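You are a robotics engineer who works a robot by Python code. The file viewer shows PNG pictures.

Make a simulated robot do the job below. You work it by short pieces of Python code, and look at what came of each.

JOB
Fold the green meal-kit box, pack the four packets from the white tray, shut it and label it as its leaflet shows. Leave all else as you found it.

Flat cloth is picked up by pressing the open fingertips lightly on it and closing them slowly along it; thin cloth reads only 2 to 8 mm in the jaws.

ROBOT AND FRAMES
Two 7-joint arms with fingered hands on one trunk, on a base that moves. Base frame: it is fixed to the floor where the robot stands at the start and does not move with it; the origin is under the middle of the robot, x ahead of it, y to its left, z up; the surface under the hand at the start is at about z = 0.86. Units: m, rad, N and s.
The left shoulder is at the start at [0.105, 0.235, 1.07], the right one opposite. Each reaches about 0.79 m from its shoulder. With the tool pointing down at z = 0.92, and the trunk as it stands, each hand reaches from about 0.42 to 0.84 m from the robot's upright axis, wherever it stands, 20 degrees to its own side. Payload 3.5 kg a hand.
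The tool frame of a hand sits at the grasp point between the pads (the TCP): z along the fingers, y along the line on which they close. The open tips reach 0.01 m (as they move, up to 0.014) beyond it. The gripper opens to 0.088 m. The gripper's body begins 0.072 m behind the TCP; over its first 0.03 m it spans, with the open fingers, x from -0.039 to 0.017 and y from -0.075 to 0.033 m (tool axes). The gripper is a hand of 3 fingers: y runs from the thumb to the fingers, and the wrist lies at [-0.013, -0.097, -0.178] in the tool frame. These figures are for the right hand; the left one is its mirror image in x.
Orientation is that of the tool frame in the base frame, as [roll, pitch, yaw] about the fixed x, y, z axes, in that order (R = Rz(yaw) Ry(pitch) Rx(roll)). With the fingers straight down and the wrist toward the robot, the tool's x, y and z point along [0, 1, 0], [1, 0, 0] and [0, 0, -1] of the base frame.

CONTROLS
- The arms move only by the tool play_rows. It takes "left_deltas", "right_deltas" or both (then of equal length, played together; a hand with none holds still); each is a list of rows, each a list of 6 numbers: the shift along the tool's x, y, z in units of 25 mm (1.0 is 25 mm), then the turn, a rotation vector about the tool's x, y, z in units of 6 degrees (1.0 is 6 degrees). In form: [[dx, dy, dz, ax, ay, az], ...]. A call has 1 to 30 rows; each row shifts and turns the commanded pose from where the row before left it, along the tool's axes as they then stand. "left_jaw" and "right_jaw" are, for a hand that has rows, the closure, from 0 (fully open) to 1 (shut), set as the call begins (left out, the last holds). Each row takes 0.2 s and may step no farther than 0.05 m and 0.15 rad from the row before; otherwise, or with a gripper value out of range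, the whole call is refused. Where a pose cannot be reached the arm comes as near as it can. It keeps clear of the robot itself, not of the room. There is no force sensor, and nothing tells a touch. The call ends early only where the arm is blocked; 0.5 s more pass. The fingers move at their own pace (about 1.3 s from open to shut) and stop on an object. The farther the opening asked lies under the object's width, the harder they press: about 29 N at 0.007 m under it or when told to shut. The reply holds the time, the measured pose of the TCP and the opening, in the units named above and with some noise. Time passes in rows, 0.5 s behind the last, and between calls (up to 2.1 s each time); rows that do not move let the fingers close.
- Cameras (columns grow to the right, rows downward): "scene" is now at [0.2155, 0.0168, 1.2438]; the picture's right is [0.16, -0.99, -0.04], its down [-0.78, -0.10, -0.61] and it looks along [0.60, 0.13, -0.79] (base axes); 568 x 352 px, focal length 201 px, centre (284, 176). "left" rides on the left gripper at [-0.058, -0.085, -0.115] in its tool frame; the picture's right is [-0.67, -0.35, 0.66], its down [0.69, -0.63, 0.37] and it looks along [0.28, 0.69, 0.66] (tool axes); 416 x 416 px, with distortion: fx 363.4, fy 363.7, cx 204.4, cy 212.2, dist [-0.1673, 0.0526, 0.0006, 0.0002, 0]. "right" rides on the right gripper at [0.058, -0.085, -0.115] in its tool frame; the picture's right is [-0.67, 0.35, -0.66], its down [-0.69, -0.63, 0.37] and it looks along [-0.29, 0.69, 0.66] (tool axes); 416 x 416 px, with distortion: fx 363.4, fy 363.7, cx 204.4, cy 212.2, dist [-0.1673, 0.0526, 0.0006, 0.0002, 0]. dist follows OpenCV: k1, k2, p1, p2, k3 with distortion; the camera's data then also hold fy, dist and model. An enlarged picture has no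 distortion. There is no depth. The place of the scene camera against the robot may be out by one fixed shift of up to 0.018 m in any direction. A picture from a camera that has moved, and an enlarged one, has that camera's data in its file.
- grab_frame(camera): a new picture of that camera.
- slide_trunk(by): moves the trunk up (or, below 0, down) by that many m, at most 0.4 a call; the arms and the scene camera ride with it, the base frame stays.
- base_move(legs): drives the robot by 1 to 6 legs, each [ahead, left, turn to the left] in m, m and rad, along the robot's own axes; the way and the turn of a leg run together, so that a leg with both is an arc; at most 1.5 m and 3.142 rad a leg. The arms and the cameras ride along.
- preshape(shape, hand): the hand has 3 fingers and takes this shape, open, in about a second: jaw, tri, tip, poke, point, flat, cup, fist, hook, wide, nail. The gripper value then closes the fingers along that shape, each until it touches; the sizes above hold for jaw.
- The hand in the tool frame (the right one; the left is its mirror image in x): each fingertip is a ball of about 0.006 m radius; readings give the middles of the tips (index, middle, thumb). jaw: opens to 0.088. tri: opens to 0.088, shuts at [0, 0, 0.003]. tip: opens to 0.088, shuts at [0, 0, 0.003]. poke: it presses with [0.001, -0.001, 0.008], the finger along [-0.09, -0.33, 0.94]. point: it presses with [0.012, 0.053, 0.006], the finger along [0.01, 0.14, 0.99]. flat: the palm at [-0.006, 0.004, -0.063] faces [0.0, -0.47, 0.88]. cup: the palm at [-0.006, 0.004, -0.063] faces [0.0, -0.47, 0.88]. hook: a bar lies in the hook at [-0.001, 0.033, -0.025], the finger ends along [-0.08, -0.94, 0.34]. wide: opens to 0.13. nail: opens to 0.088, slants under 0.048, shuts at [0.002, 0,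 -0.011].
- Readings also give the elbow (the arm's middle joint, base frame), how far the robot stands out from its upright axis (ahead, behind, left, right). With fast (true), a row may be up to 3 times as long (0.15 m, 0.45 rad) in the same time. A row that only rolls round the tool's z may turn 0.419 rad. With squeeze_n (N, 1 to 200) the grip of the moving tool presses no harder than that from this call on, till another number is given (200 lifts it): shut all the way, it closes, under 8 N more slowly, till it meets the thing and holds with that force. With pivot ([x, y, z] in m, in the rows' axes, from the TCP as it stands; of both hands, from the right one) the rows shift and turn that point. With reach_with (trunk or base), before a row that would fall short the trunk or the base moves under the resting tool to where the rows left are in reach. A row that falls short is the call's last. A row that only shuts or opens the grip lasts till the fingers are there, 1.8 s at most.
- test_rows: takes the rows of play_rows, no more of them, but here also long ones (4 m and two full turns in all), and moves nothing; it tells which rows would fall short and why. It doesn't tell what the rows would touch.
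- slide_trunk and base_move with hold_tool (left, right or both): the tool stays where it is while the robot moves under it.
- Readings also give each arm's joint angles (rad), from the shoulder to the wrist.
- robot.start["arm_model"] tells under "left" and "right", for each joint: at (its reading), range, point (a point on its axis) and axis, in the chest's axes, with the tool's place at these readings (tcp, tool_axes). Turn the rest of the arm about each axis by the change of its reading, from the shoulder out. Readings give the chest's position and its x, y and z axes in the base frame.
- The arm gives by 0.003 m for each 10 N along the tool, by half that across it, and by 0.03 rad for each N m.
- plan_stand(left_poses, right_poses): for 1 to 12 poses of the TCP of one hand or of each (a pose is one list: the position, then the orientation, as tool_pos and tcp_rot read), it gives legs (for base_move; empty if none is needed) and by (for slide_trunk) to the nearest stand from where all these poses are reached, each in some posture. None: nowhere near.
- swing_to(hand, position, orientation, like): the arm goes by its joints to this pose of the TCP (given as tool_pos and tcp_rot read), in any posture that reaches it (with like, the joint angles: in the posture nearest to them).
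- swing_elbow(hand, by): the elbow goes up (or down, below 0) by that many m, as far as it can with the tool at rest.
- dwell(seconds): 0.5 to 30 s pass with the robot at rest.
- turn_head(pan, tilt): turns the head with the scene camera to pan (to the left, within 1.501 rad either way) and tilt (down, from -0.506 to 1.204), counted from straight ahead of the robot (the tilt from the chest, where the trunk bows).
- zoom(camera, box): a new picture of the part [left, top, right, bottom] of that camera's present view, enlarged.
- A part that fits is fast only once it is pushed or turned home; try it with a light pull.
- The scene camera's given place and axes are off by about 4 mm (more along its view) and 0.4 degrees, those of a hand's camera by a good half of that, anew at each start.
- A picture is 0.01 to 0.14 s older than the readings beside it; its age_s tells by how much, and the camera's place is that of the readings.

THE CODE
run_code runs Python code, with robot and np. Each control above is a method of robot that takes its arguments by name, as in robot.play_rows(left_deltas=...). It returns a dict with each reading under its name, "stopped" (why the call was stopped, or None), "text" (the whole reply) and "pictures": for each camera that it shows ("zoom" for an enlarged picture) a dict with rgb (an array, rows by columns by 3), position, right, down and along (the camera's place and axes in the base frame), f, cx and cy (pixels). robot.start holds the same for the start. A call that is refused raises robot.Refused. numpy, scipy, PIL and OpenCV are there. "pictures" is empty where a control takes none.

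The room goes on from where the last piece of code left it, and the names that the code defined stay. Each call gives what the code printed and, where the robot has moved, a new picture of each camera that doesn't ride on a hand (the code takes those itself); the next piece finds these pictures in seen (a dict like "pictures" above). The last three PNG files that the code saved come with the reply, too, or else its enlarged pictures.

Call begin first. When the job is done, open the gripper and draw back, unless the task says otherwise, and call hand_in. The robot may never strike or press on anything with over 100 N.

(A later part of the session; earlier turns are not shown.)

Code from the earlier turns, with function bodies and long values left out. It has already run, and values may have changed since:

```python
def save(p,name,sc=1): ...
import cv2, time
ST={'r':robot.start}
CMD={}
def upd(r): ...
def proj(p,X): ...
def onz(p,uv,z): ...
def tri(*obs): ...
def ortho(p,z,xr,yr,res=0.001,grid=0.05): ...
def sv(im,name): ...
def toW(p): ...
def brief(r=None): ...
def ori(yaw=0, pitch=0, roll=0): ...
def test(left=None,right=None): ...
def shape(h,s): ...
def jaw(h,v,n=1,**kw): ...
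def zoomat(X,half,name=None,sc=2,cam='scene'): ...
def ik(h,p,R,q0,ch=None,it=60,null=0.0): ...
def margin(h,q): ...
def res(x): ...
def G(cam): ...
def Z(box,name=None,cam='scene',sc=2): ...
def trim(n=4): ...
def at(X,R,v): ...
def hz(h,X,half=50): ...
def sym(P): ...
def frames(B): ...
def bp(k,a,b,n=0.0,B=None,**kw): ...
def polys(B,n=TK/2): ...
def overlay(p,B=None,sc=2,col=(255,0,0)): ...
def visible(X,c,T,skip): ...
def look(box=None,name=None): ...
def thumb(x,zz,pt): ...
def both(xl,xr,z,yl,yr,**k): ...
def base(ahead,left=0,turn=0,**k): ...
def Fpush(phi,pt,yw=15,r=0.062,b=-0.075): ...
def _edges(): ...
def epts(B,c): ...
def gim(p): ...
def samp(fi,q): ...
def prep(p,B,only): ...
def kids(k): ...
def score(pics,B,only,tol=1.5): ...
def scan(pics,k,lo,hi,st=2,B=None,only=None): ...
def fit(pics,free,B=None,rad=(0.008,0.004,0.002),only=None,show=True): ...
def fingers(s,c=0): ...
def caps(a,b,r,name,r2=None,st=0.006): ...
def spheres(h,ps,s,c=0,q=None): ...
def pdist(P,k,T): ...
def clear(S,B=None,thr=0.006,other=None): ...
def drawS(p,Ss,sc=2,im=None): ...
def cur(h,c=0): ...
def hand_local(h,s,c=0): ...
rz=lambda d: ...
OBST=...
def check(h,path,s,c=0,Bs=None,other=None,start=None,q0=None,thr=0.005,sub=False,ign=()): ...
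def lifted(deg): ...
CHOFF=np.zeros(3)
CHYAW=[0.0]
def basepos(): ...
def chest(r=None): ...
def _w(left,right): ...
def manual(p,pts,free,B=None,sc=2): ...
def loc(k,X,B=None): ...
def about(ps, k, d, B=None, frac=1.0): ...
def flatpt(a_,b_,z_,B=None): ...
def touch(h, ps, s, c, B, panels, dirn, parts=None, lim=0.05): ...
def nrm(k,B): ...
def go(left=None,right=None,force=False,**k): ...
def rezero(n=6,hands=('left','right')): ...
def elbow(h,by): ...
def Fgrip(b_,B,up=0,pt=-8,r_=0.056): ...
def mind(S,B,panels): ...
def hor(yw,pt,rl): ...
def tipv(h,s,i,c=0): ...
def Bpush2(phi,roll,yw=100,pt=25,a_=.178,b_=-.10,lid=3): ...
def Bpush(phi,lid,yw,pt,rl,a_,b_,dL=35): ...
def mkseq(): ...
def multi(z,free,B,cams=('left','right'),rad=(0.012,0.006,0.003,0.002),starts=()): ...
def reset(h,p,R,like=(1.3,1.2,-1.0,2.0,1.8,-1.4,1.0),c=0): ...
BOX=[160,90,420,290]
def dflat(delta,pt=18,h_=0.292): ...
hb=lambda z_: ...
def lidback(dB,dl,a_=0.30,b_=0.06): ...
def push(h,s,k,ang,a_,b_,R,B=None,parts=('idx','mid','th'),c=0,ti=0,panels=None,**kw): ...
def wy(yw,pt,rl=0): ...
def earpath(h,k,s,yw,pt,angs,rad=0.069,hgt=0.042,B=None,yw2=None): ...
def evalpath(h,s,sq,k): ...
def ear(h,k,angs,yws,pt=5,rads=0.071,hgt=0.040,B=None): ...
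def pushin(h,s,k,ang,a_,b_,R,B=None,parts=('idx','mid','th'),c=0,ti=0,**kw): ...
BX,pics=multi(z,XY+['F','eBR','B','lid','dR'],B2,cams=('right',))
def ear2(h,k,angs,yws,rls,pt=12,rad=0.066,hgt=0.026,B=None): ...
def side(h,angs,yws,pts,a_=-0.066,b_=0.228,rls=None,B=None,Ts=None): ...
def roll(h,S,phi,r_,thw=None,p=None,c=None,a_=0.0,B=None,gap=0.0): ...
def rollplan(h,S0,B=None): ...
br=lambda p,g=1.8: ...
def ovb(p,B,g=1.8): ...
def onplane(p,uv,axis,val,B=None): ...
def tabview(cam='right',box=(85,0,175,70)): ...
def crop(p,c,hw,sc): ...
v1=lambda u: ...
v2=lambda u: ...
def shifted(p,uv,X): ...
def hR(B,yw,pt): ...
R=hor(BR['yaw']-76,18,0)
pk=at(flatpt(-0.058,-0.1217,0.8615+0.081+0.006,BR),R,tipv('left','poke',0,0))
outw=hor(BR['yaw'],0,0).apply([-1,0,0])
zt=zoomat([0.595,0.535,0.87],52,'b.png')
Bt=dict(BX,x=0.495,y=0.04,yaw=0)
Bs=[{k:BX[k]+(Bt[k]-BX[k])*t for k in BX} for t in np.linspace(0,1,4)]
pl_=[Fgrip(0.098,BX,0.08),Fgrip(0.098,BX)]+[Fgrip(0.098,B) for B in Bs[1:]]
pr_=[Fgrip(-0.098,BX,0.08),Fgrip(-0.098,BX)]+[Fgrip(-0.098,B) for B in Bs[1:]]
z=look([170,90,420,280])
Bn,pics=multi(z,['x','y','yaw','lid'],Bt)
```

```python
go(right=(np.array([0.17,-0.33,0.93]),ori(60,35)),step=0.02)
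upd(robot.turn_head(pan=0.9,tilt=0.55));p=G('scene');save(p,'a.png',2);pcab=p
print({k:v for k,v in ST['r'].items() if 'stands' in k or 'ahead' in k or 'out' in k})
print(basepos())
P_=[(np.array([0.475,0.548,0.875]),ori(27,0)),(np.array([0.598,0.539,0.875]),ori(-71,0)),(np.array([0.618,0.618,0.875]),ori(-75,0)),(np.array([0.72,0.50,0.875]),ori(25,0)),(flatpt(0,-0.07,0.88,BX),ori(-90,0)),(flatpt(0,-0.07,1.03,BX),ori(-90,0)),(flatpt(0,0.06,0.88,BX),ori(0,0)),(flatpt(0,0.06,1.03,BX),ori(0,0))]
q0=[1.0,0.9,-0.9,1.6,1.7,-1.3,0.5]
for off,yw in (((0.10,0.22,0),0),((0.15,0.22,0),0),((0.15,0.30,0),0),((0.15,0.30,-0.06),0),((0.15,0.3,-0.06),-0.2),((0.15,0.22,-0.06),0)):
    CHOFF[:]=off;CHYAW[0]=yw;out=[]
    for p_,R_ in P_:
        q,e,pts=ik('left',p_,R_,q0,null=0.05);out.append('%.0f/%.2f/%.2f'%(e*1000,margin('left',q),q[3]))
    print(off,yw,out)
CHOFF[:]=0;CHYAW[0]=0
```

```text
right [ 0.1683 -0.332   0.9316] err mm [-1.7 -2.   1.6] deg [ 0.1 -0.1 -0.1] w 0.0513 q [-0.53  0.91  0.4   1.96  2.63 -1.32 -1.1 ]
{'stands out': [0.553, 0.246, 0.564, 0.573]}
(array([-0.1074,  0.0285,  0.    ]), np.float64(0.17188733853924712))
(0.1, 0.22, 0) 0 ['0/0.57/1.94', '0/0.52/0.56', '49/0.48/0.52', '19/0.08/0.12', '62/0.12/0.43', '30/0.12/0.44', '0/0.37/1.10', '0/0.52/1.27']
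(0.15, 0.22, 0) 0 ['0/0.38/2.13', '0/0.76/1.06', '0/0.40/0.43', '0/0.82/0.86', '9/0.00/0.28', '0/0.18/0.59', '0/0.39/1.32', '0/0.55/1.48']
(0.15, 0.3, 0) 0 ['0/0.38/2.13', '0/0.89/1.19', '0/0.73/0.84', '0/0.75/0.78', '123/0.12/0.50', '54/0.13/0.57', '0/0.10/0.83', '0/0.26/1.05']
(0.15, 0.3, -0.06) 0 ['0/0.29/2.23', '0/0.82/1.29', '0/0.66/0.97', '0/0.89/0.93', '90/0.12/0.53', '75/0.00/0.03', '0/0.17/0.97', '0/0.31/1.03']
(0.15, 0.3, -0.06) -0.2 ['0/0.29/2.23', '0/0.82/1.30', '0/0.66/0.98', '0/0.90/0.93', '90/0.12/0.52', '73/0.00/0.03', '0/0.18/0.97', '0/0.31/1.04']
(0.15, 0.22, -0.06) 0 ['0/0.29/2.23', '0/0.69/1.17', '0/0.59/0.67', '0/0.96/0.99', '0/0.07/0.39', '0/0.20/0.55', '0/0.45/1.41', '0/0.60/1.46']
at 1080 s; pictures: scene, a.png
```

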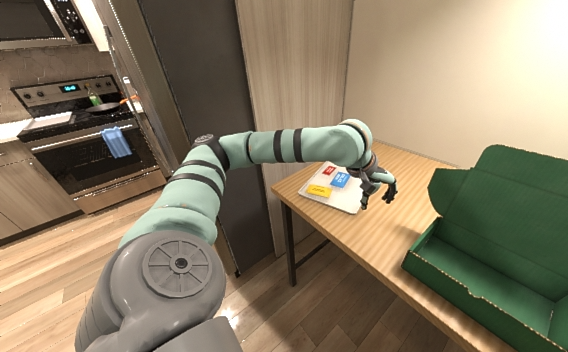

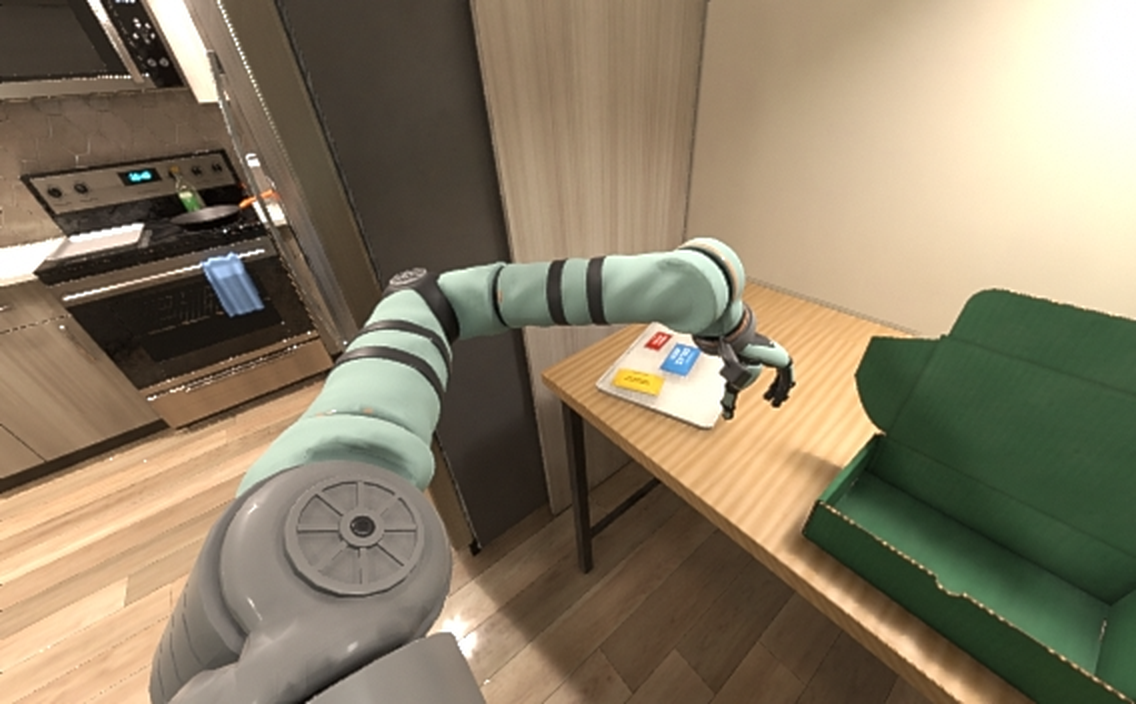

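```python
print(onz(pcab,(237,277),0),onz(pcab,(276,258),0),onz(pcab,(293,286),0))
go(left=(np.array([0.33,0.27,1.07]),ori(-15,0)),right=(np.array([0.10,-0.36,0.93]),ori(60,35)),step=0.02)
base(0.13,0.22)
upd(robot.turn_head(pan=0.35,tilt=0.65));brief()
```

```text
[0.1232 0.985  0.    ] [0.4278 0.9208 0.    ] [0.3909 0.6745 0.    ]
left [0.3312 0.2704 1.0685] err mm [ 1.2  0.4 -1.5] deg [ 0.1 -0.2  0.2] w 0.0522 q [ 1.03  1.48 -0.74  2.26  1.62 -1.41  1.25]
right [ 0.1007 -0.3616  0.9312] err mm [ 0.7 -1.6  1.2] deg [ 0.2 -0.   0. ] w 0.0513 q [-0.74  0.84  0.54  1.96  2.78 -1.5  -1.18]
base at [0.0166 0.2468] 0.003 None
t 1087.2 stopped None
  left [0.4568 0.4903 1.0692] y [ 0.97 -0.26  0.  ] z [ 0.01  0.   -1.  ] w 0.0522 jaw q [ 1.02  1.48 -0.74  2.26  1.62 -1.41  1.25]
  right [ 0.2245 -0.1405  0.9292] y [0.41 0.71 0.57] z [ 0.28  0.5  -0.82] w 0.0513 jaw q [-0.74  0.84  0.54  1.96  2.78 -1.5  -1.18]
at 1087 s; pictures: scene
```

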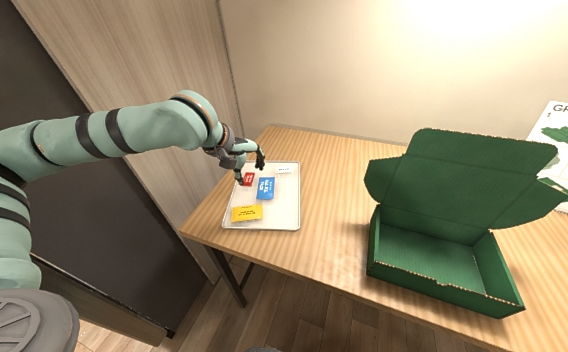

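```python
OBST['fridge']=(np.array([0.5,1.21,1.0]),np.eye(3),np.array([0.7,0.30,1.0]))
print('elbow',toW(ST['r']['left_elbow']))
go(left=(np.array([0.52,0.40,1.02]),ori(10,-15)),step=0.02)
pl1=G('left');zt=zoomat([0.595,0.535,0.87],42,'a.png')
go(left=(np.array([0.62,0.36,1.02]),ori(25,-15)),step=0.02)
pl2=G('left')
sv(np.hstack([cv2.resize(p['rgb'],None,fx=2,fy=2) for p in (pl1,pl2)]),'b.png')
zt=zoomat([0.595,0.535,0.87],42,'a.png')
```

```text
elbow [0.1923 0.7581 1.223 ]
left [0.5221 0.4003 1.0198] err mm [ 2.1  0.3 -0.2] deg [0.2 0.2 0.2] w 0.0522 q [ 1.37  0.95 -1.1   1.8   1.77 -1.86  1.88]
left [0.6199 0.3625 1.0204] err mm [-0.1  2.5  0.4] deg [-0.1  0.1 -0.1] w 0.0522 q [ 1.5   0.63 -1.15  1.22  1.72 -1.86  1.89]
at 1091 s; pictures: scene, b.png, a.png
```

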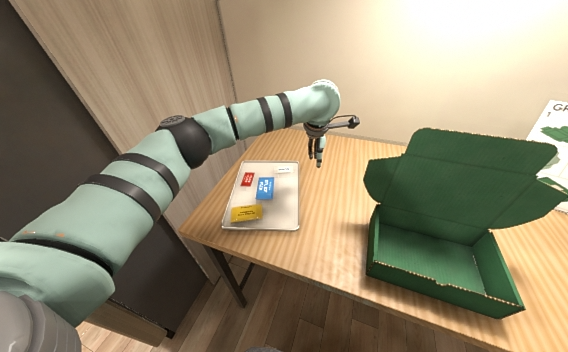

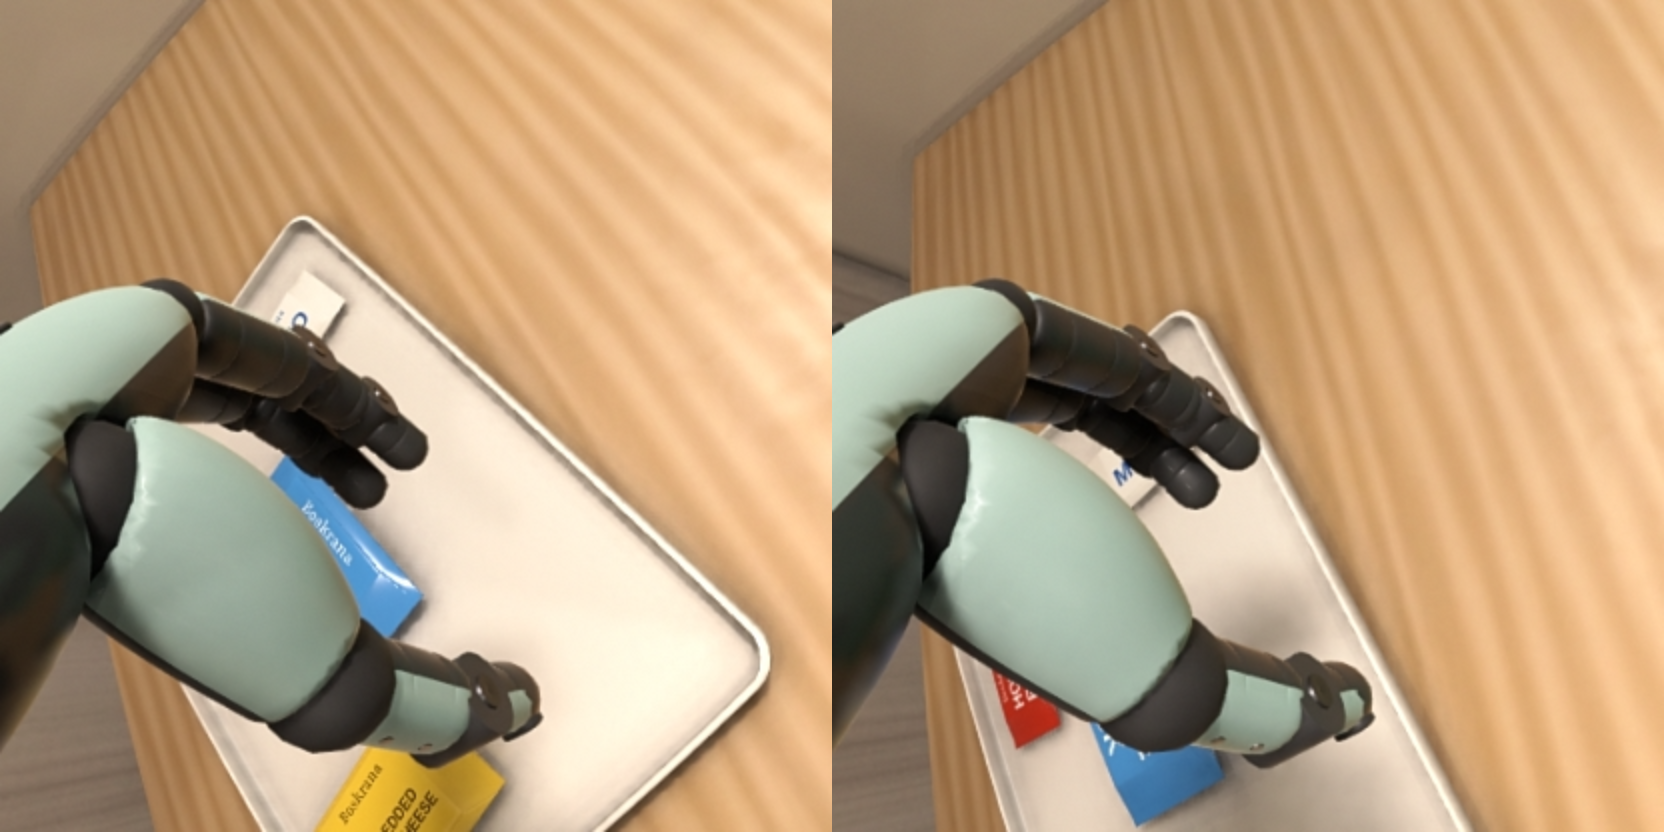

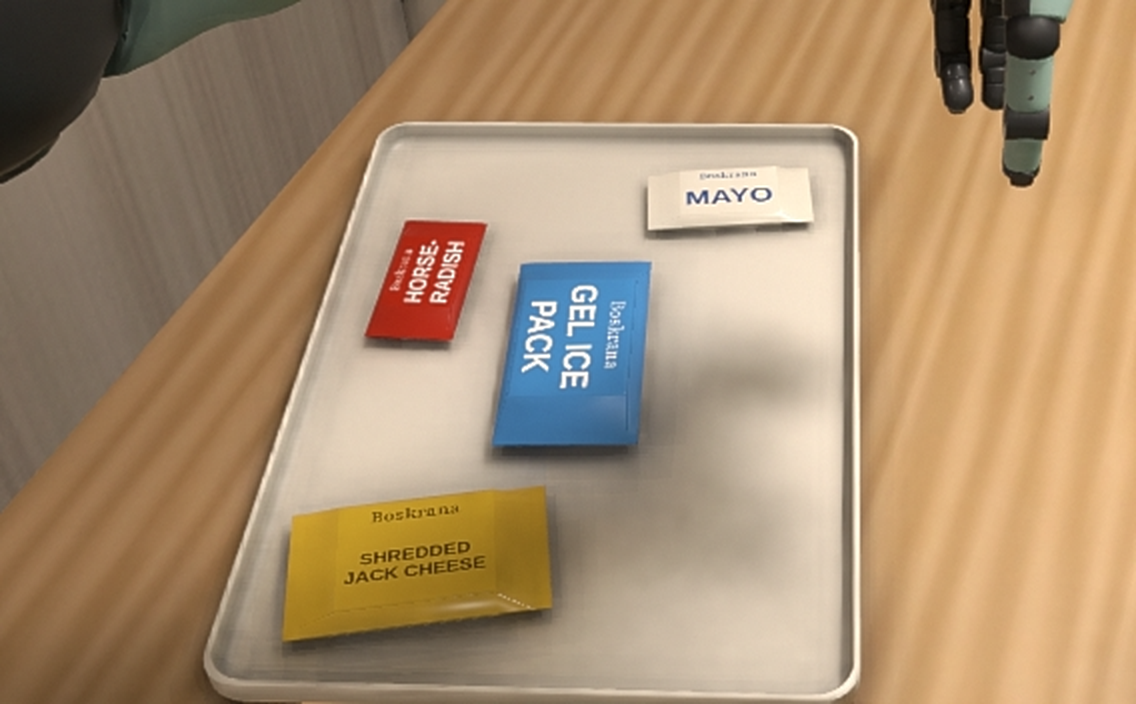

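```python
h2=lambda u:np.array(u)/2
for nm,obs in (('blue nr',((zt,(638,444)),(pl1,(423,597)),(pl2,(392,776)))),('blue nl',((zt,(492,445)),(pl2,(308,825)))),('red nl',((zt,(365,336)),(pl2,(185,747)))),('red nr',((zt,(452,341)),(pl2,(228,724)))),('mayo fr',((zt,(808,168)),(pl1,(305,270)))),('mayo nr',((zt,(814,222)),(pl1,(346,303)))),('yel nr',((zt,(551,608)),(pl1,(505,780))))):
    print(nm,*tri(*[(p,h2(u)) for p,u in obs]))
CS={'blue':((520,263),(651,262),(638,444),(492,445)),'red':((405,221),(488,223),(452,341),(365,336)),'mayo':((648,176),(808,168),(814,222),(648,230)),'yellow':((292,516),(545,487),(551,608),(282,640))}
def pk_(p,uv,z):
    C=np.array([onz(p,h2(u),z) for u in uv]);e1=(C[1]-C[0]+C[2]-C[3])/2;e2=(C[0]-C[3]+C[1]-C[2])/2
    L,S=(e1,e2) if np.linalg.norm(e1)>np.linalg.norm(e2) else (e2,e1)
    return C.mean(0),np.linalg.norm(L),np.linalg.norm(S),np.degrees(np.arctan2(L[1],L[0]))
for k in CS: print(k,pk_(zt,CS[k],0.870))
```

```text
blue nr [0.5564 0.4894 0.8705] [0.0005, 0.001, 0.0006]
blue nl [0.5376 0.5458 0.869 ] [0.001, 0.001]
red nl [0.5806 0.6309 0.8657] [0.0001, 0.0001]
red nr [0.5898 0.5924 0.8665] [0.0005, 0.0005]
mayo fr [0.7433 0.477  0.8729] [0.0004, 0.0004]
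mayo nr [0.7045 0.4614 0.8754] [0.0001, 0.0001]
yel nr [0.4723 0.4894 0.8689] [0.0003, 0.0003]
blue (array([0.5994, 0.5361, 0.87  ]), np.float64(0.11007711373874661), np.float64(0.060362951512795845), np.float64(19.41718878867616))
red (array([0.6192, 0.6188, 0.87  ]), np.float64(0.0775120377125507), np.float64(0.03962968995597985), np.float64(14.868989668899154))
mayo (array([0.7141, 0.5069, 0.87  ]), np.float64(0.07785416416854156), np.float64(0.039623985061076485), np.float64(-67.71669290478593))
yellow (array([0.4752, 0.5474, 0.87  ]), np.float64(0.1003234491728897), np.float64(0.05901231676264997), np.float64(-62.95206749971497))
at 1091 s; pictures: none, as the robot has not moved
```

```python
PK={k:pk_(zt,CS[k],z_) for k,z_ in (('blue',0.870),('yellow',0.869),('red',0.8672),('mayo',0.8675))}
def rect(k):
    c,L,S,an=PK[k];e1=np.array([np.cos(np.radians(an)),np.sin(np.radians(an)),0]);e2=np.array([-e1[1],e1[0],0])
    return np.array([c+e1*L/2*i+e2*S/2*j for i,j in ((1,1),(1,-1),(-1,-1),(-1,1))])
def drawP(p,Ps,sc=2,im=None,col=(255,0,255)):
    im=cv2.resize(p['rgb'],None,fx=sc,fy=sc,interpolation=cv2.INTER_CUBIC) if im is None else im
    for V in Ps:
        for i in range(len(V)):
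            uv=proj(p,np.linspace(V[i],V[(i+1)%len(V)],8))*sc-0.5
            if np.abs(uv).max()<5000: cv2.polylines(im,[np.round(uv*8).astype(np.int32)],False,col,1,cv2.LINE_AA,3)
    return im
def hdg(k): return (PK[k][3]+90+90)%180-90 if (PK[k][3]+180)%180-90<60 else (PK[k][3]+180)%180-270
def gp(k,z_): c=PK[k][0];return (np.array([c[0],c[1],z_]),ori(hdg(k),0))
print({k:(PK[k],round(hdg(k),1)) for k in PK})
TRAY=OBST['tray']
def elb(): return toW(ST['r']['left_elbow']).round(3)
pth=[gp('yellow',0.99),gp('yellow',0.905)]
check('left',pth,'jaw',0.2,BX,thr=0.03,sub=True);print(test(left=pth))
go(left=pth,left_jaw=0.19,step=0.02);print(elb())
sv(drawP(G('left'),[rect(k) for k in PK]),'a.png')
```

```text
{'blue': ((array([0.5994, 0.5361, 0.87  ]), np.float64(0.11007711373874661), np.float64(0.060362951512795845), np.float64(19.41718878867616)), np.float64(-70.6)), 'yellow': ((array([0.4758, 0.5479, 0.869 ]), np.float64(0.10051523034942646), np.float64(0.05912512639621224), np.float64(-62.95206749971497)), np.float64(27.0)), 'red': ((array([0.6217, 0.6206, 0.8672]), np.float64(0.07792692555532664), np.float64(0.039841810254464136), np.float64(14.868989668899104)), np.float64(-75.1)), 'mayo': ((array([0.7168, 0.508 , 0.8675]), np.float64(0.0782262347892595), np.float64(0.039813350920622256), np.float64(-67.71669290478593)), np.float64(22.3))}
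l 0 ok m 0.33 q4 2.18 {}
l 1 ok m 0.42 q4 2.10 {'idx2:tray': 19, 'idx3:tray': 7, 'mid2:tray': 19, 'mid3:tray': 6, 'th2:tray': 23, 'th3:tray': 8}
every row is in reach
left fingertips at the last pose, as now bent (base frame): [[0.781, 0.575, 0.9], [0.779, 0.588, 0.901], [0.716, 0.568, 0.903]]
left [0.4762 0.5488 0.9023] err mm [ 0.3  0.9 -2.7] deg [-0.1  0.3  0.1] w 0.0715 q [ 0.95  1.28 -1.18  2.1   1.1  -1.59  2.16]
[0.221 0.74  1.164]
at 1095 s; pictures: scene, a.png
```

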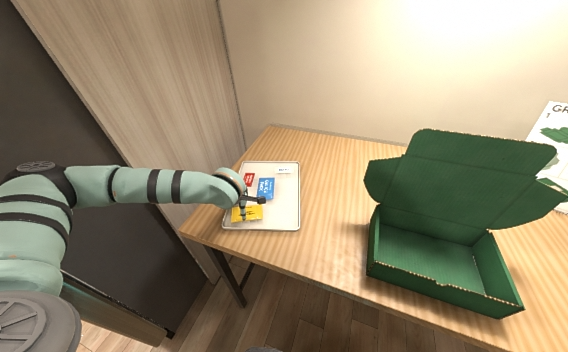

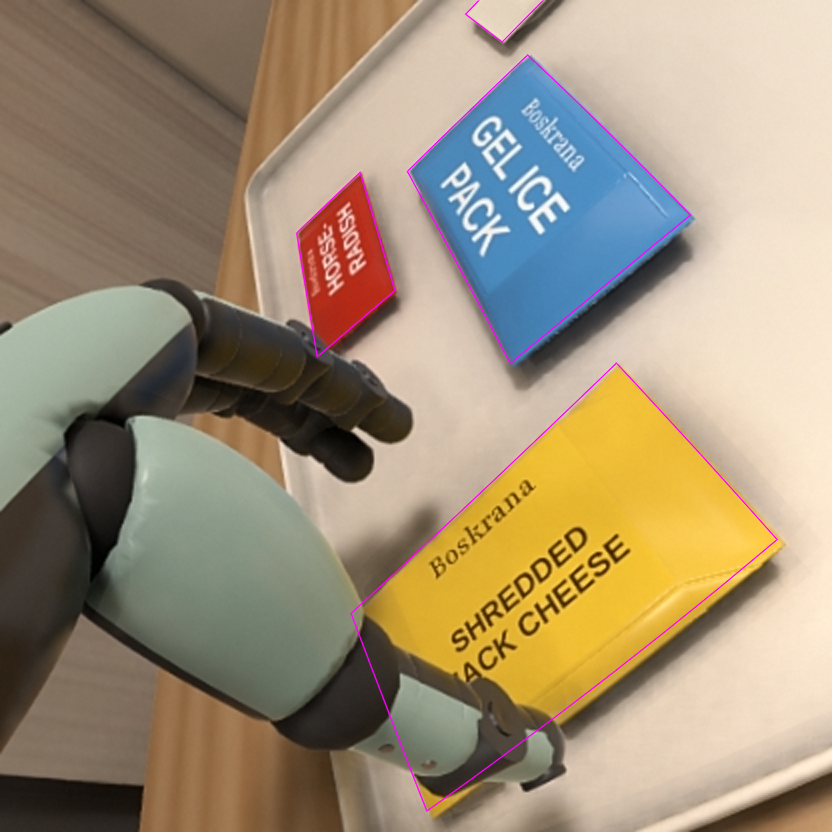

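```python
rezero(4,hands=('left',))
PK['yellow']=(PK['yellow'][0]+[-0.001,-0.0005,0],)+PK['yellow'][1:]
go(left=gp('yellow',0.878),step=0.008);go(left=gp('yellow',0.8715),step=0.003,nmin=2)
p1=G('left')
r=go(left=(None,None),left_jaw=1.0,squeeze_n=10,nmin=6);print(r['left_fingertips'])
r=go(left=gp('yellow',0.90),step=0.007);print(r['left_fingertips'])
sv(np.hstack([drawP(p1,[]),drawP(G('left'),[])]),'a.png');zoomat([0.476,0.548,0.89],25,'b.png')
```

```text
left offset [ 0.2  1.  -2.7]
left [0.4745 0.5463 0.8797] err mm [-0.3 -1.1  1.7] deg [ 0.1 -0.3  0. ] w 0.0715 q [ 0.91  1.24 -1.2   2.08  1.02 -1.58  2.18]
left [0.4744 0.5475 0.8731] err mm [-0.5  0.1  1.6] deg [ 0.1 -0.3  0. ] w 0.0715 q [ 0.9   1.23 -1.2   2.06  1.   -1.57  2.18]
left [0.4743 0.5476 0.8733] err mm [-0.6  0.2  1.8] deg [ 0.  -0.2  0. ] w 0.0543 q [ 0.9   1.23 -1.2   2.06  1.   -1.57  2.18]
[[-0.0048, 0.0333, 0.0026], [0.0089, 0.0337, 0.0027], [-0.0006, -0.0353, 0.0032]]
left [0.4756 0.5467 0.9022] err mm [ 0.7 -0.8  2.2] deg [ 0.1 -0.3  0. ] w 0.0548 q [ 0.94  1.27 -1.17  2.11  1.09 -1.61  2.17]
[[-0.0059, 0.0335, 0.0033], [0.0091, 0.0342, 0.0023], [0.0001, -0.0331, 0.003]]
at 1102 s; pictures: scene, a.png, b.png
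```

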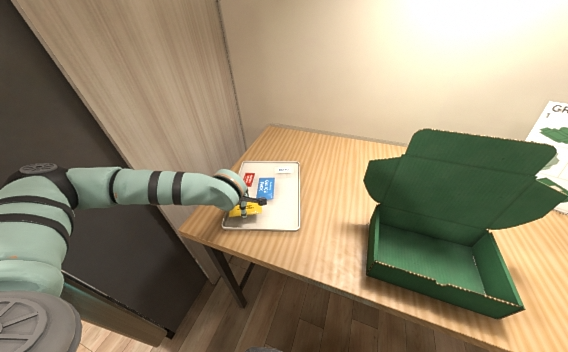

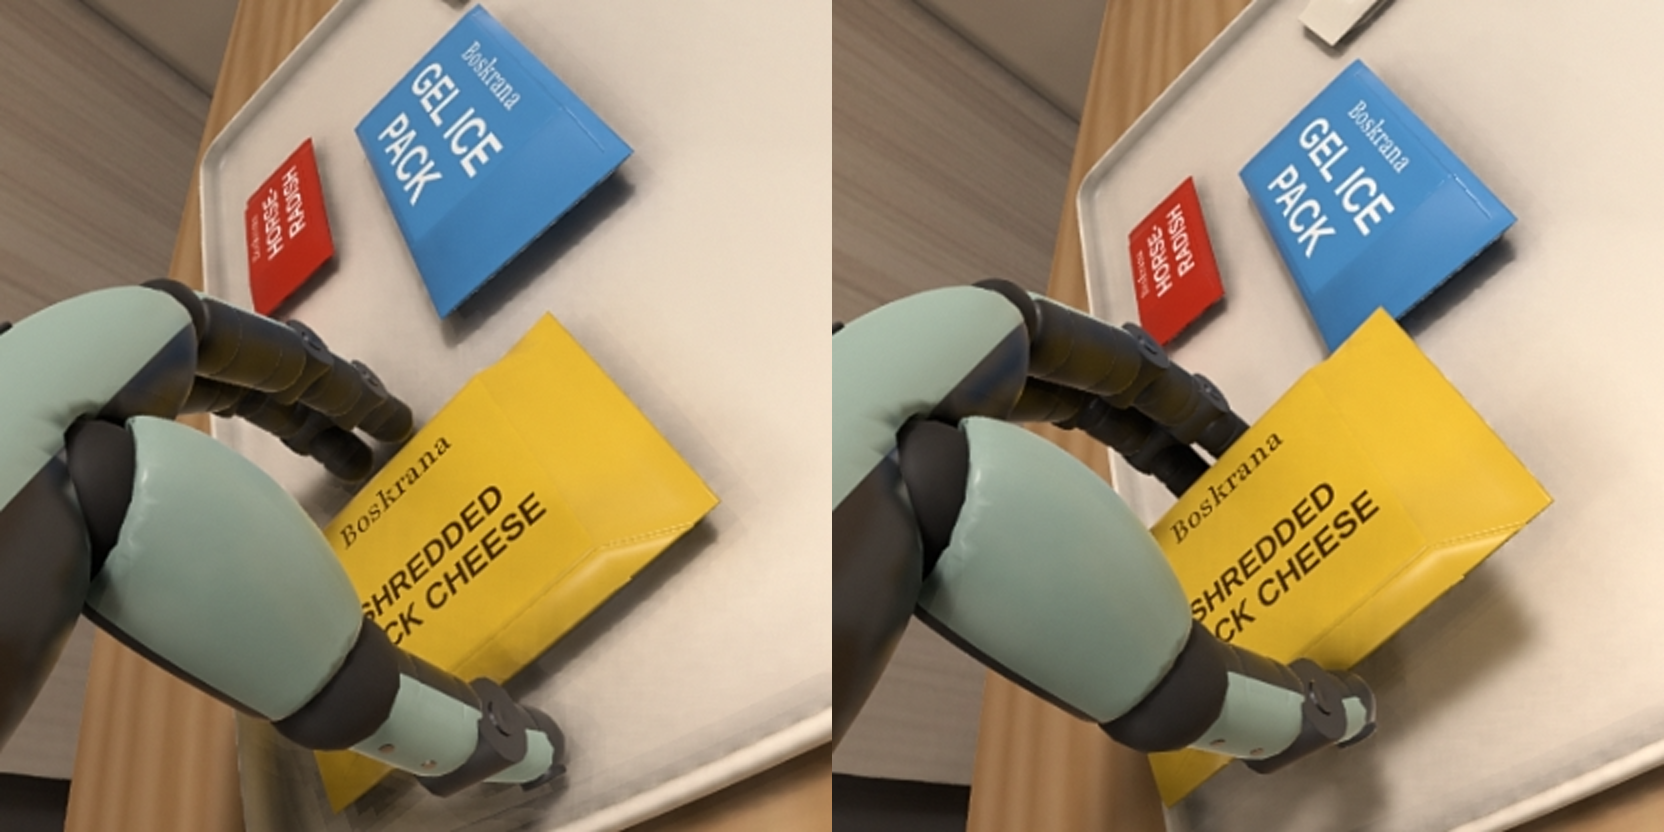

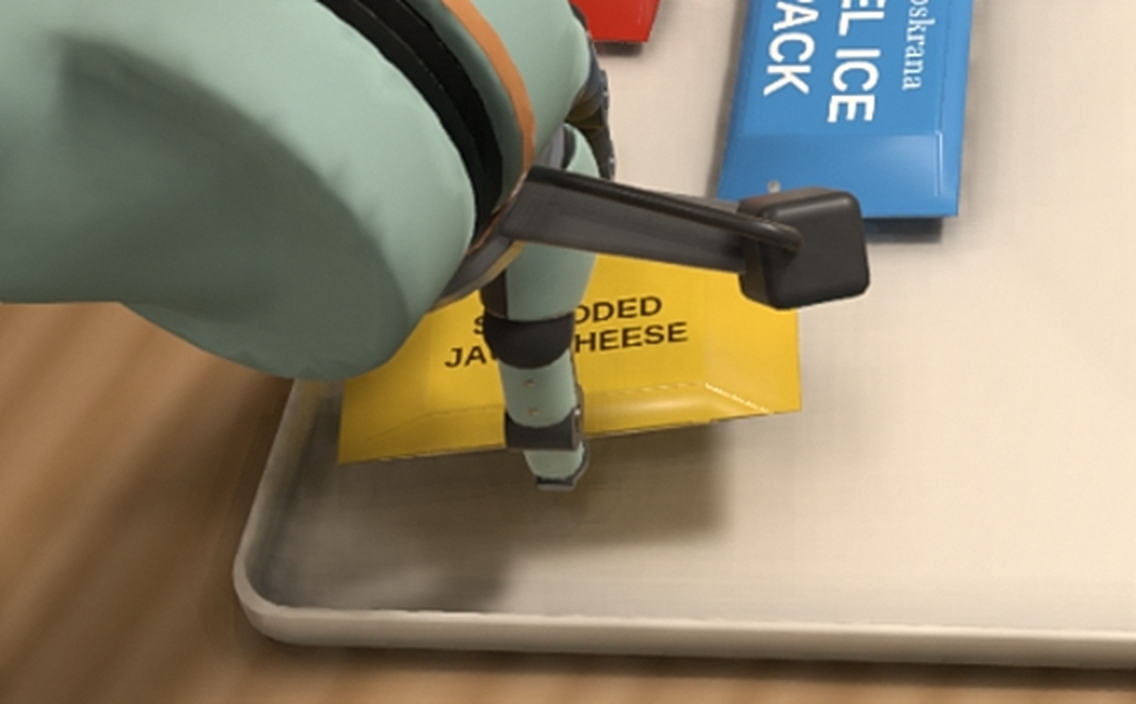

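```python
go(left=gp('yellow',0.985),step=0.012)
z=look();Bn=fit(z,['x','y','yaw','lid'],BX);BX.update(Bn)
def pl(a_,b_,z_,yw=0,pt=0): return (flatpt(a_,b_,z_,BX),wy(yw,pt))
pth=[(np.array([0.45,0.30,0.995]),ori(10,0)),pl(0.0,0.058,0.99),pl(0.024,0.058,0.94),pl(0.028,0.058,0.885)]
check('left',pth,'jaw',0.3,BX,thr=0.012,sub=True);print(test(left=pth))
go(left=pth[:2],step=0.015);print(ST['r']['left_width'])
z=look();Bn,pics=multi(z,['x','y','yaw'],BX,cams=('left',));BX.update(Bn);sv(overlay(z),'a.png');sv(overlay(pics[1]),'b.png')
```

```text
left [0.4741 0.5465 0.9864] err mm [-0.8 -0.9  1.4] deg [ 0.1 -0.3  0. ] w 0.0549 q [ 1.12  1.4  -1.12  2.21  1.37 -1.72  2.16]
fit {'x': 0.4902, 'y': 0.038, 'yaw': -0.2, 'lid': -4.0} n 182 med 0.58
l 0 ok m 0.41 q4 2.10 {}
l 1 ok m 0.49 q4 1.34 {}
l 2 ok m 0.44 q4 1.19 {}
l 3 ok m 0.39 q4 1.08 {'mid1:B': 8, 'mid2:B': 8, 'mid3:B': 11}
every row is in reach
left fingertips at the last pose, as now bent (base frame): [[0.685, 0.113, 0.884], [0.689, 0.128, 0.884], [0.623, 0.139, 0.884]]
left [0.4919 0.095  0.9906] err mm [ 1.5 -1.   0.6] deg [-0.  -0.4 -0.2] w 0.0542 q [ 1.56  0.1  -1.24  1.37  1.37 -1.91  2.16]
0.0542
multi {'x': 0.4901, 'y': 0.0387, 'yaw': -0.2} score 7.6
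at 1112 s; pictures: scene, a.png, b.png
```

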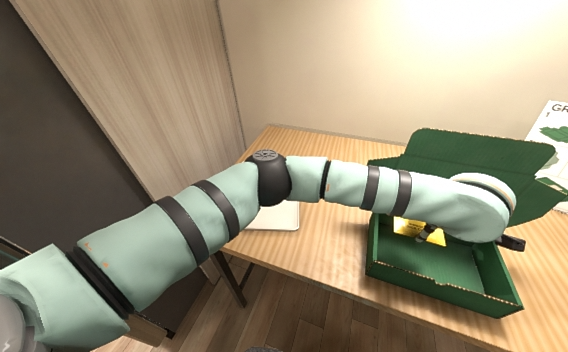

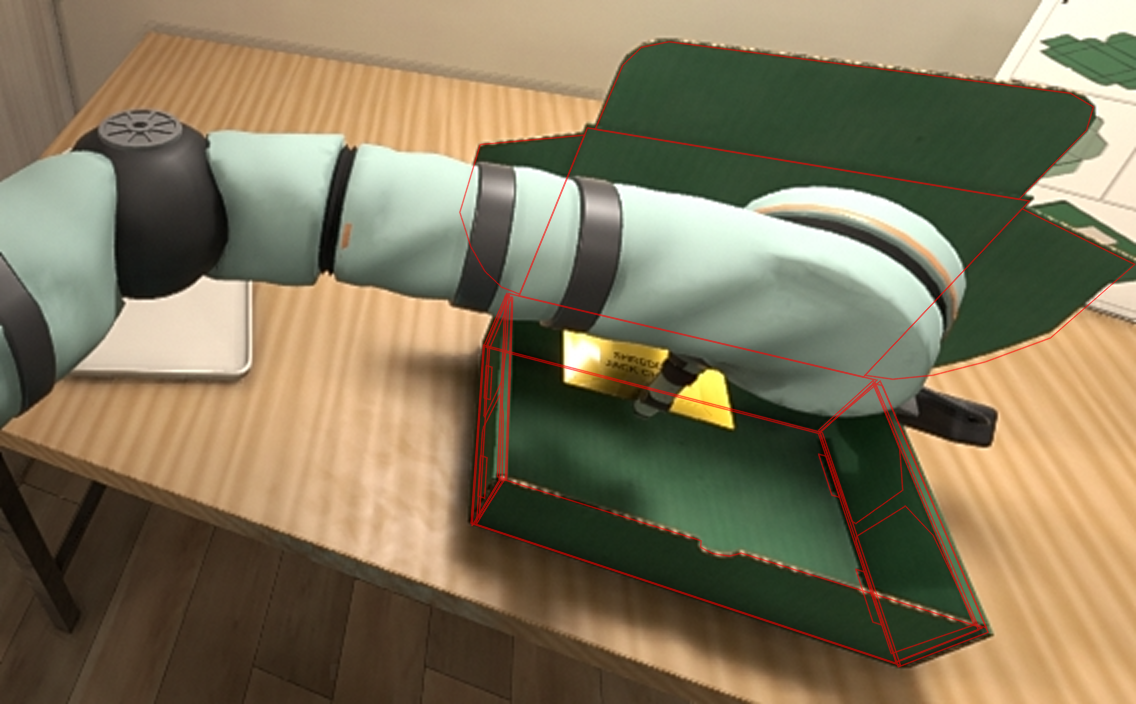

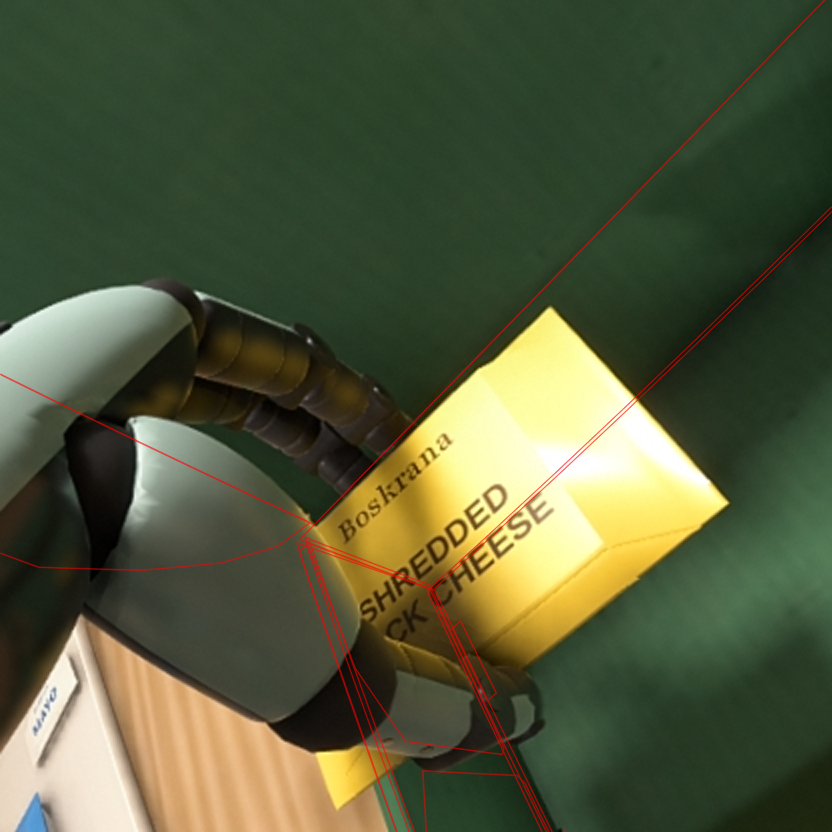

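```python
go(left=[pl(0.022,0.058,0.94),pl(0.027,0.058,0.885)],step=0.012);go(left=pl(0.027,0.058,0.8725),step=0.004)
go(left=(None,None),left_jaw=0.22,nmin=4)
go(left=[pl(0.026,0.058,0.90),pl(0.012,0.058,0.99)],step=0.012)
p1=G('left')
pth=[(np.array([0.46,0.32,1.0]),ori(-20,0)),gp('blue',0.99),gp('blue',0.905)]
check('left',pth,'jaw',0.19,BX,thr=0.03,sub=True);print(test(left=pth))
go(left=pth,left_jaw=0.18,step=0.02);print(elb())
sv(np.hstack([drawP(p1,[]),drawP(G('left'),[rect(k) for k in ('blue','red','mayo')])]),'a.png')
```

```text
left [0.5178 0.0951 0.8875] err mm [ 0.5 -1.6  2.5] deg [ 0.1 -0.3 -0.2] w 0.0 q [ 1.41 -0.01 -1.35  1.1   1.1  -1.59  1.98]
left [0.5151 0.0934 0.8863] err mm [-2.2 -3.2 13.8] deg [-0.2 -0.4 -0.3] w 0.0 q [ 1.4  -0.02 -1.35  1.08  1.09 -1.58  1.97]
left [0.5186 0.0944 0.8756] err mm [ 1.3 -2.3  3.1] deg [-0.  -0.3 -0.2] w 0.0687 q [ 1.39 -0.02 -1.36  1.07  1.07 -1.56  1.97]
left [0.5015 0.0955 0.9895] err mm [-0.8 -1.2 -0.5] deg [-0.  -0.3 -0.2] w 0.0688 q [ 1.54  0.09 -1.22  1.33  1.34 -1.9   2.11]
l 0 ok m 0.36 q4 2.15 {}
l 1 ok m 0.55 q4 1.05 {}
l 2 ok m 0.64 q4 0.94 {'idx2:tray': 19, 'idx3:tray': 7, 'mid2:tray': 19, 'mid3:tray': 6, 'th2:tray': 23, 'th3:tray': 8}
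every row is in reach
left fingertips at the last pose, as now bent (base frame): [[0.859, 0.485, 0.904], [0.873, 0.486, 0.904], [0.861, 0.566, 0.904]]
left [0.5997 0.5359 0.9083] err mm [ 0.4 -0.3  3.3] deg [-0.  -0.   0.1] w 0.0718 q [ 1.01  0.88 -0.76  0.98  2.2  -1.44 -0.74]
[0.293 0.662 1.113]
at 1126 s; pictures: scene, a.png
```

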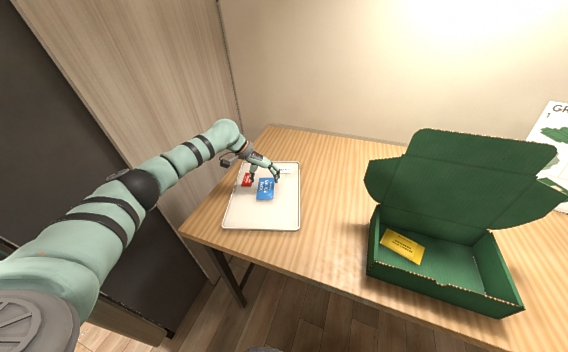

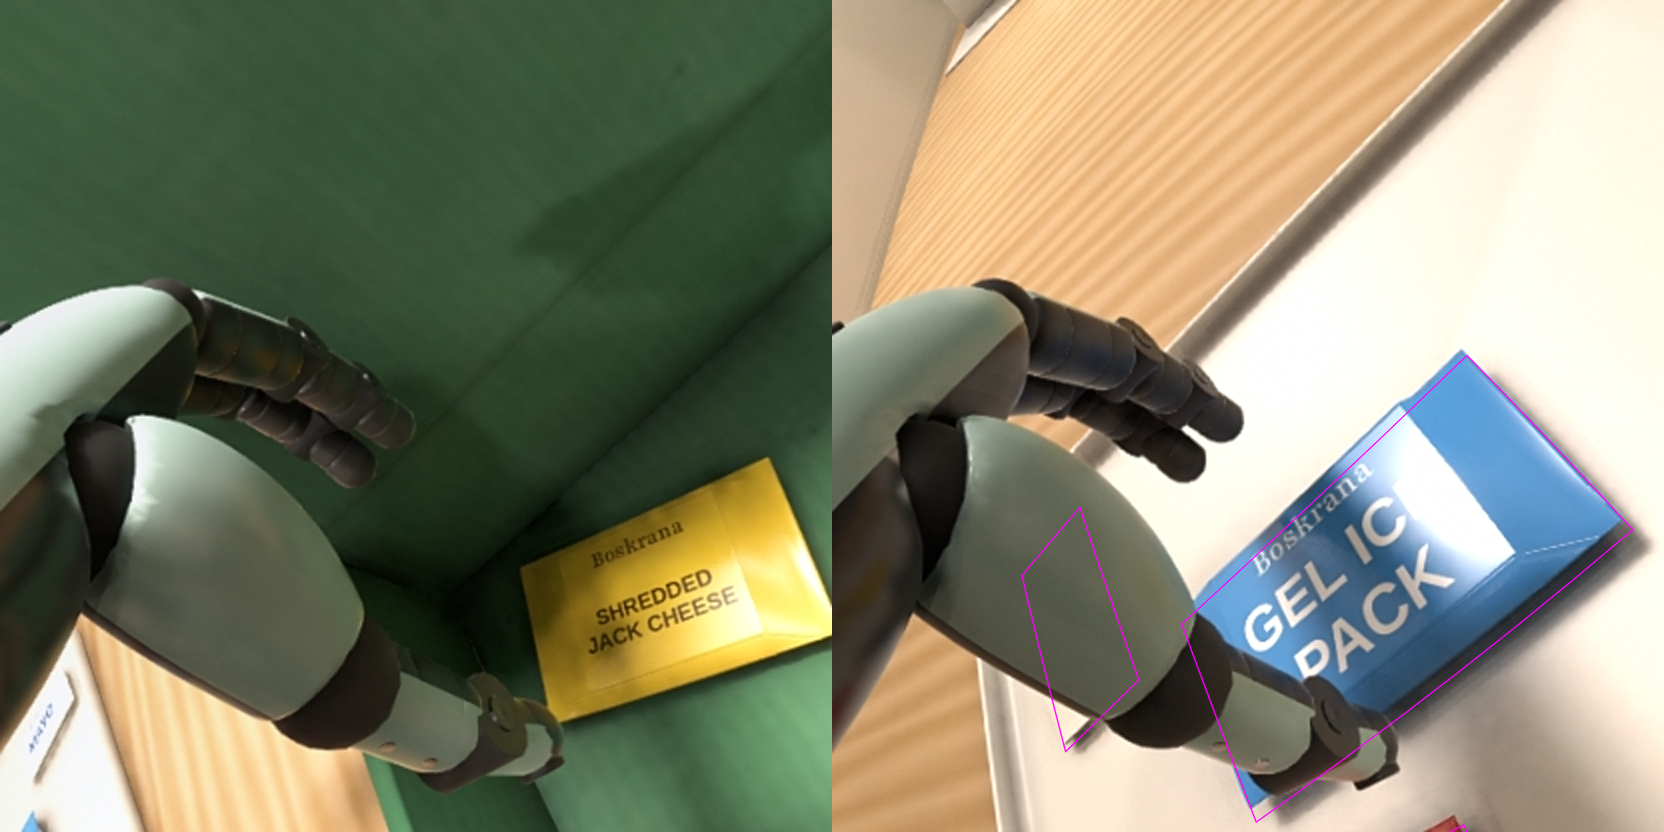

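```python
pl3=G('left')
for nm,obs in (('blue nr',((zt,(638,444)),(pl1,(423,597)),(pl2,(392,776)),(pl3,(630,349)))),('blue nl',((zt,(492,445)),(pl2,(308,825)),(pl3,(790,523)))),('blue fl',((zt,(520,263)),(pl3,(417,808))))):
    print(nm,*tri(*[(p,h2(u)) for p,u in obs]))
print('top corner',*tri((zt,h2((630,396))),(pl3,h2((569,407)))))
zoomat(flatpt(0.02,0.06,0.87,BX),25,'a.png')
zl=Z([150,150,416,416],'b.png',cam='left')
```

```text
blue nr [0.5565 0.4887 0.8715] [0.0004, 0.0014, 0.0007, 0.0012]
blue nl [0.5379 0.5448 0.87  ] [0.0015, 0.0011, 0.0011]
blue fl [0.6375 0.5801 0.8754] [0.0008, 0.0008]
top corner [0.5748 0.4994 0.8779] [0.0003, 0.0003]
at 1126 s; pictures: a.png, b.png
```

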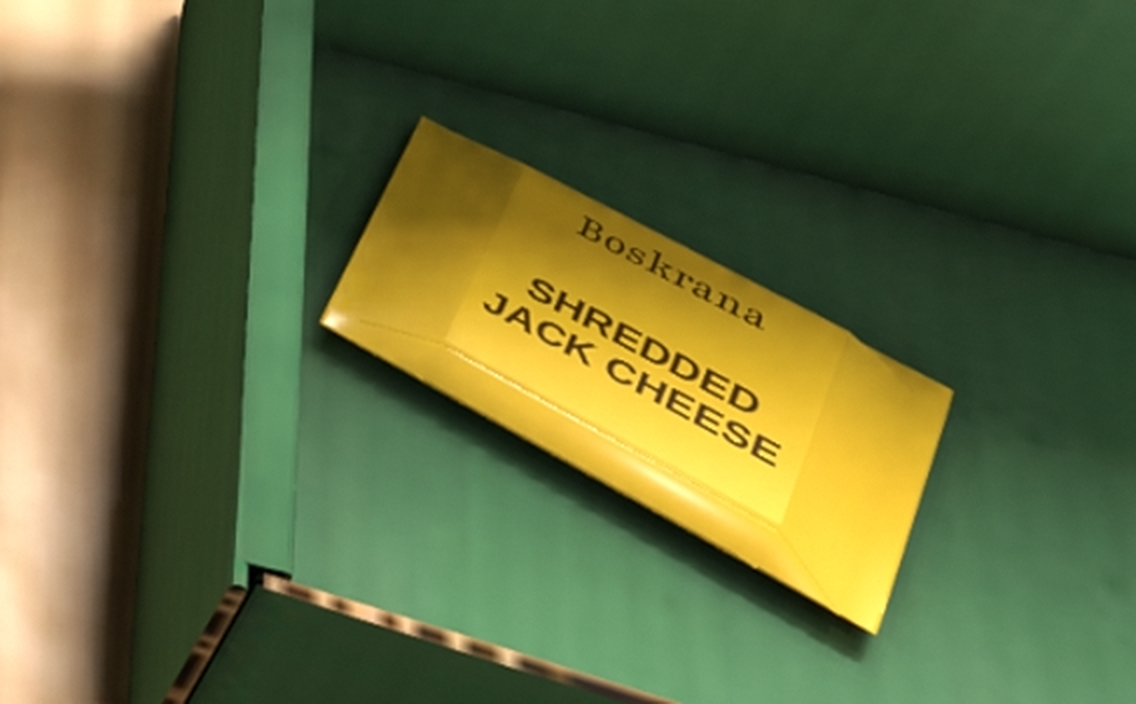

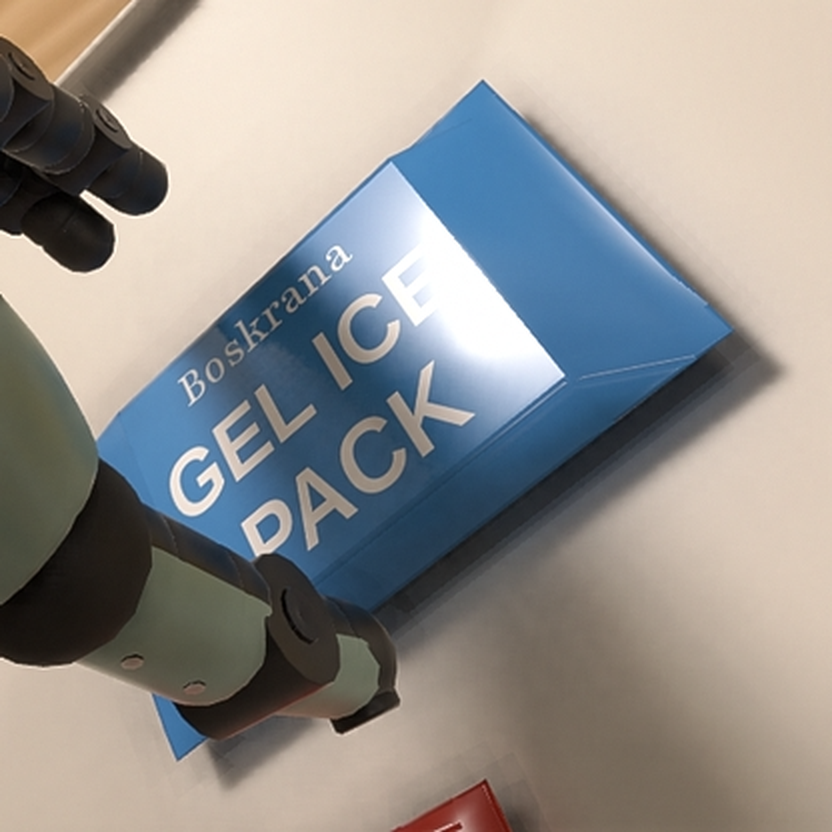

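```python
PK['blue']=pk_(zt,CS['blue'],0.8712);print(PK['blue'])
go(left=gp('blue',0.878),step=0.008)
for z_ in (0.872,0.869,0.867): go(left=gp('blue',z_),step=0.003,nmin=2)
p1=G('left')
r=go(left=(None,None),left_jaw=1.0,squeeze_n=10,nmin=7);print(r['left_fingertips'])
r=go(left=gp('blue',0.880),step=0.004);print(r['left_fingertips']);p2=G('left')
r=upd(robot.dwell(seconds=8));print(r['left_width'],r['left_fingertips']);p3=G('left')
sv(cv2.resize(np.hstack([p['rgb'] for p in (p1,p2,p3)]),None,fx=1.45,fy=1.45),'a.png');zoomat([0.599,0.536,0.885],18,'b.png')
```

```text
(array([0.5983, 0.5355, 0.8712]), np.float64(0.10982460186572017), np.float64(0.06022448165807137), np.float64(19.41718878867617))
left [0.5996 0.5346 0.8798] err mm [ 1.3 -1.   1.8] deg [-0.  -0.   0.1] w 0.0718 q [ 0.98  0.83 -0.76  0.92  2.17 -1.41 -0.81]
left [0.599  0.5353 0.8743] err mm [ 0.6 -0.2  2.3] deg [-0.1 -0.2  0.1] w 0.0712 q [ 0.97  0.82 -0.76  0.92  2.17 -1.4  -0.82]
left [0.5988 0.5344 0.8735] err mm [ 0.5 -1.1  4.5] deg [-0.4 -0.4  0.1] w 0.0712 q [ 0.97  0.82 -0.75  0.91  2.17 -1.4  -0.83]
left [0.5988 0.5342 0.8735] err mm [ 0.5 -1.3  6.5] deg [-0.5 -0.6  0.2] w 0.0717 q [ 0.97  0.82 -0.75  0.91  2.17 -1.39 -0.83]
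left [0.5985 0.5333 0.8738] err mm [ 0.2 -2.2  6.8] deg [-0.2 -0.2  0. ] w 0.0553 q [ 0.98  0.82 -0.75  0.9   2.17 -1.4  -0.83]
[[-0.0044, 0.0311, 0.0047], [0.0104, 0.033, 0.0034], [0.0004, -0.0352, 0.0024]]
left [0.5977 0.535  0.8809] err mm [-0.6 -0.5  0.9] deg [ 0.1 -0.1 -0.1] w 0.0542 q [ 0.98  0.84 -0.75  0.94  2.17 -1.41 -0.8 ]
[[-0.0051, 0.0313, 0.0031], [0.0088, 0.0331, 0.0035], [0.0004, -0.0352, 0.0024]]
0.0542 [[-0.0051, 0.0313, 0.0031], [0.0088, 0.0331, 0.0035], [0.0004, -0.0352, 0.0024]]
at 1141 s; pictures: scene, a.png, b.png
```

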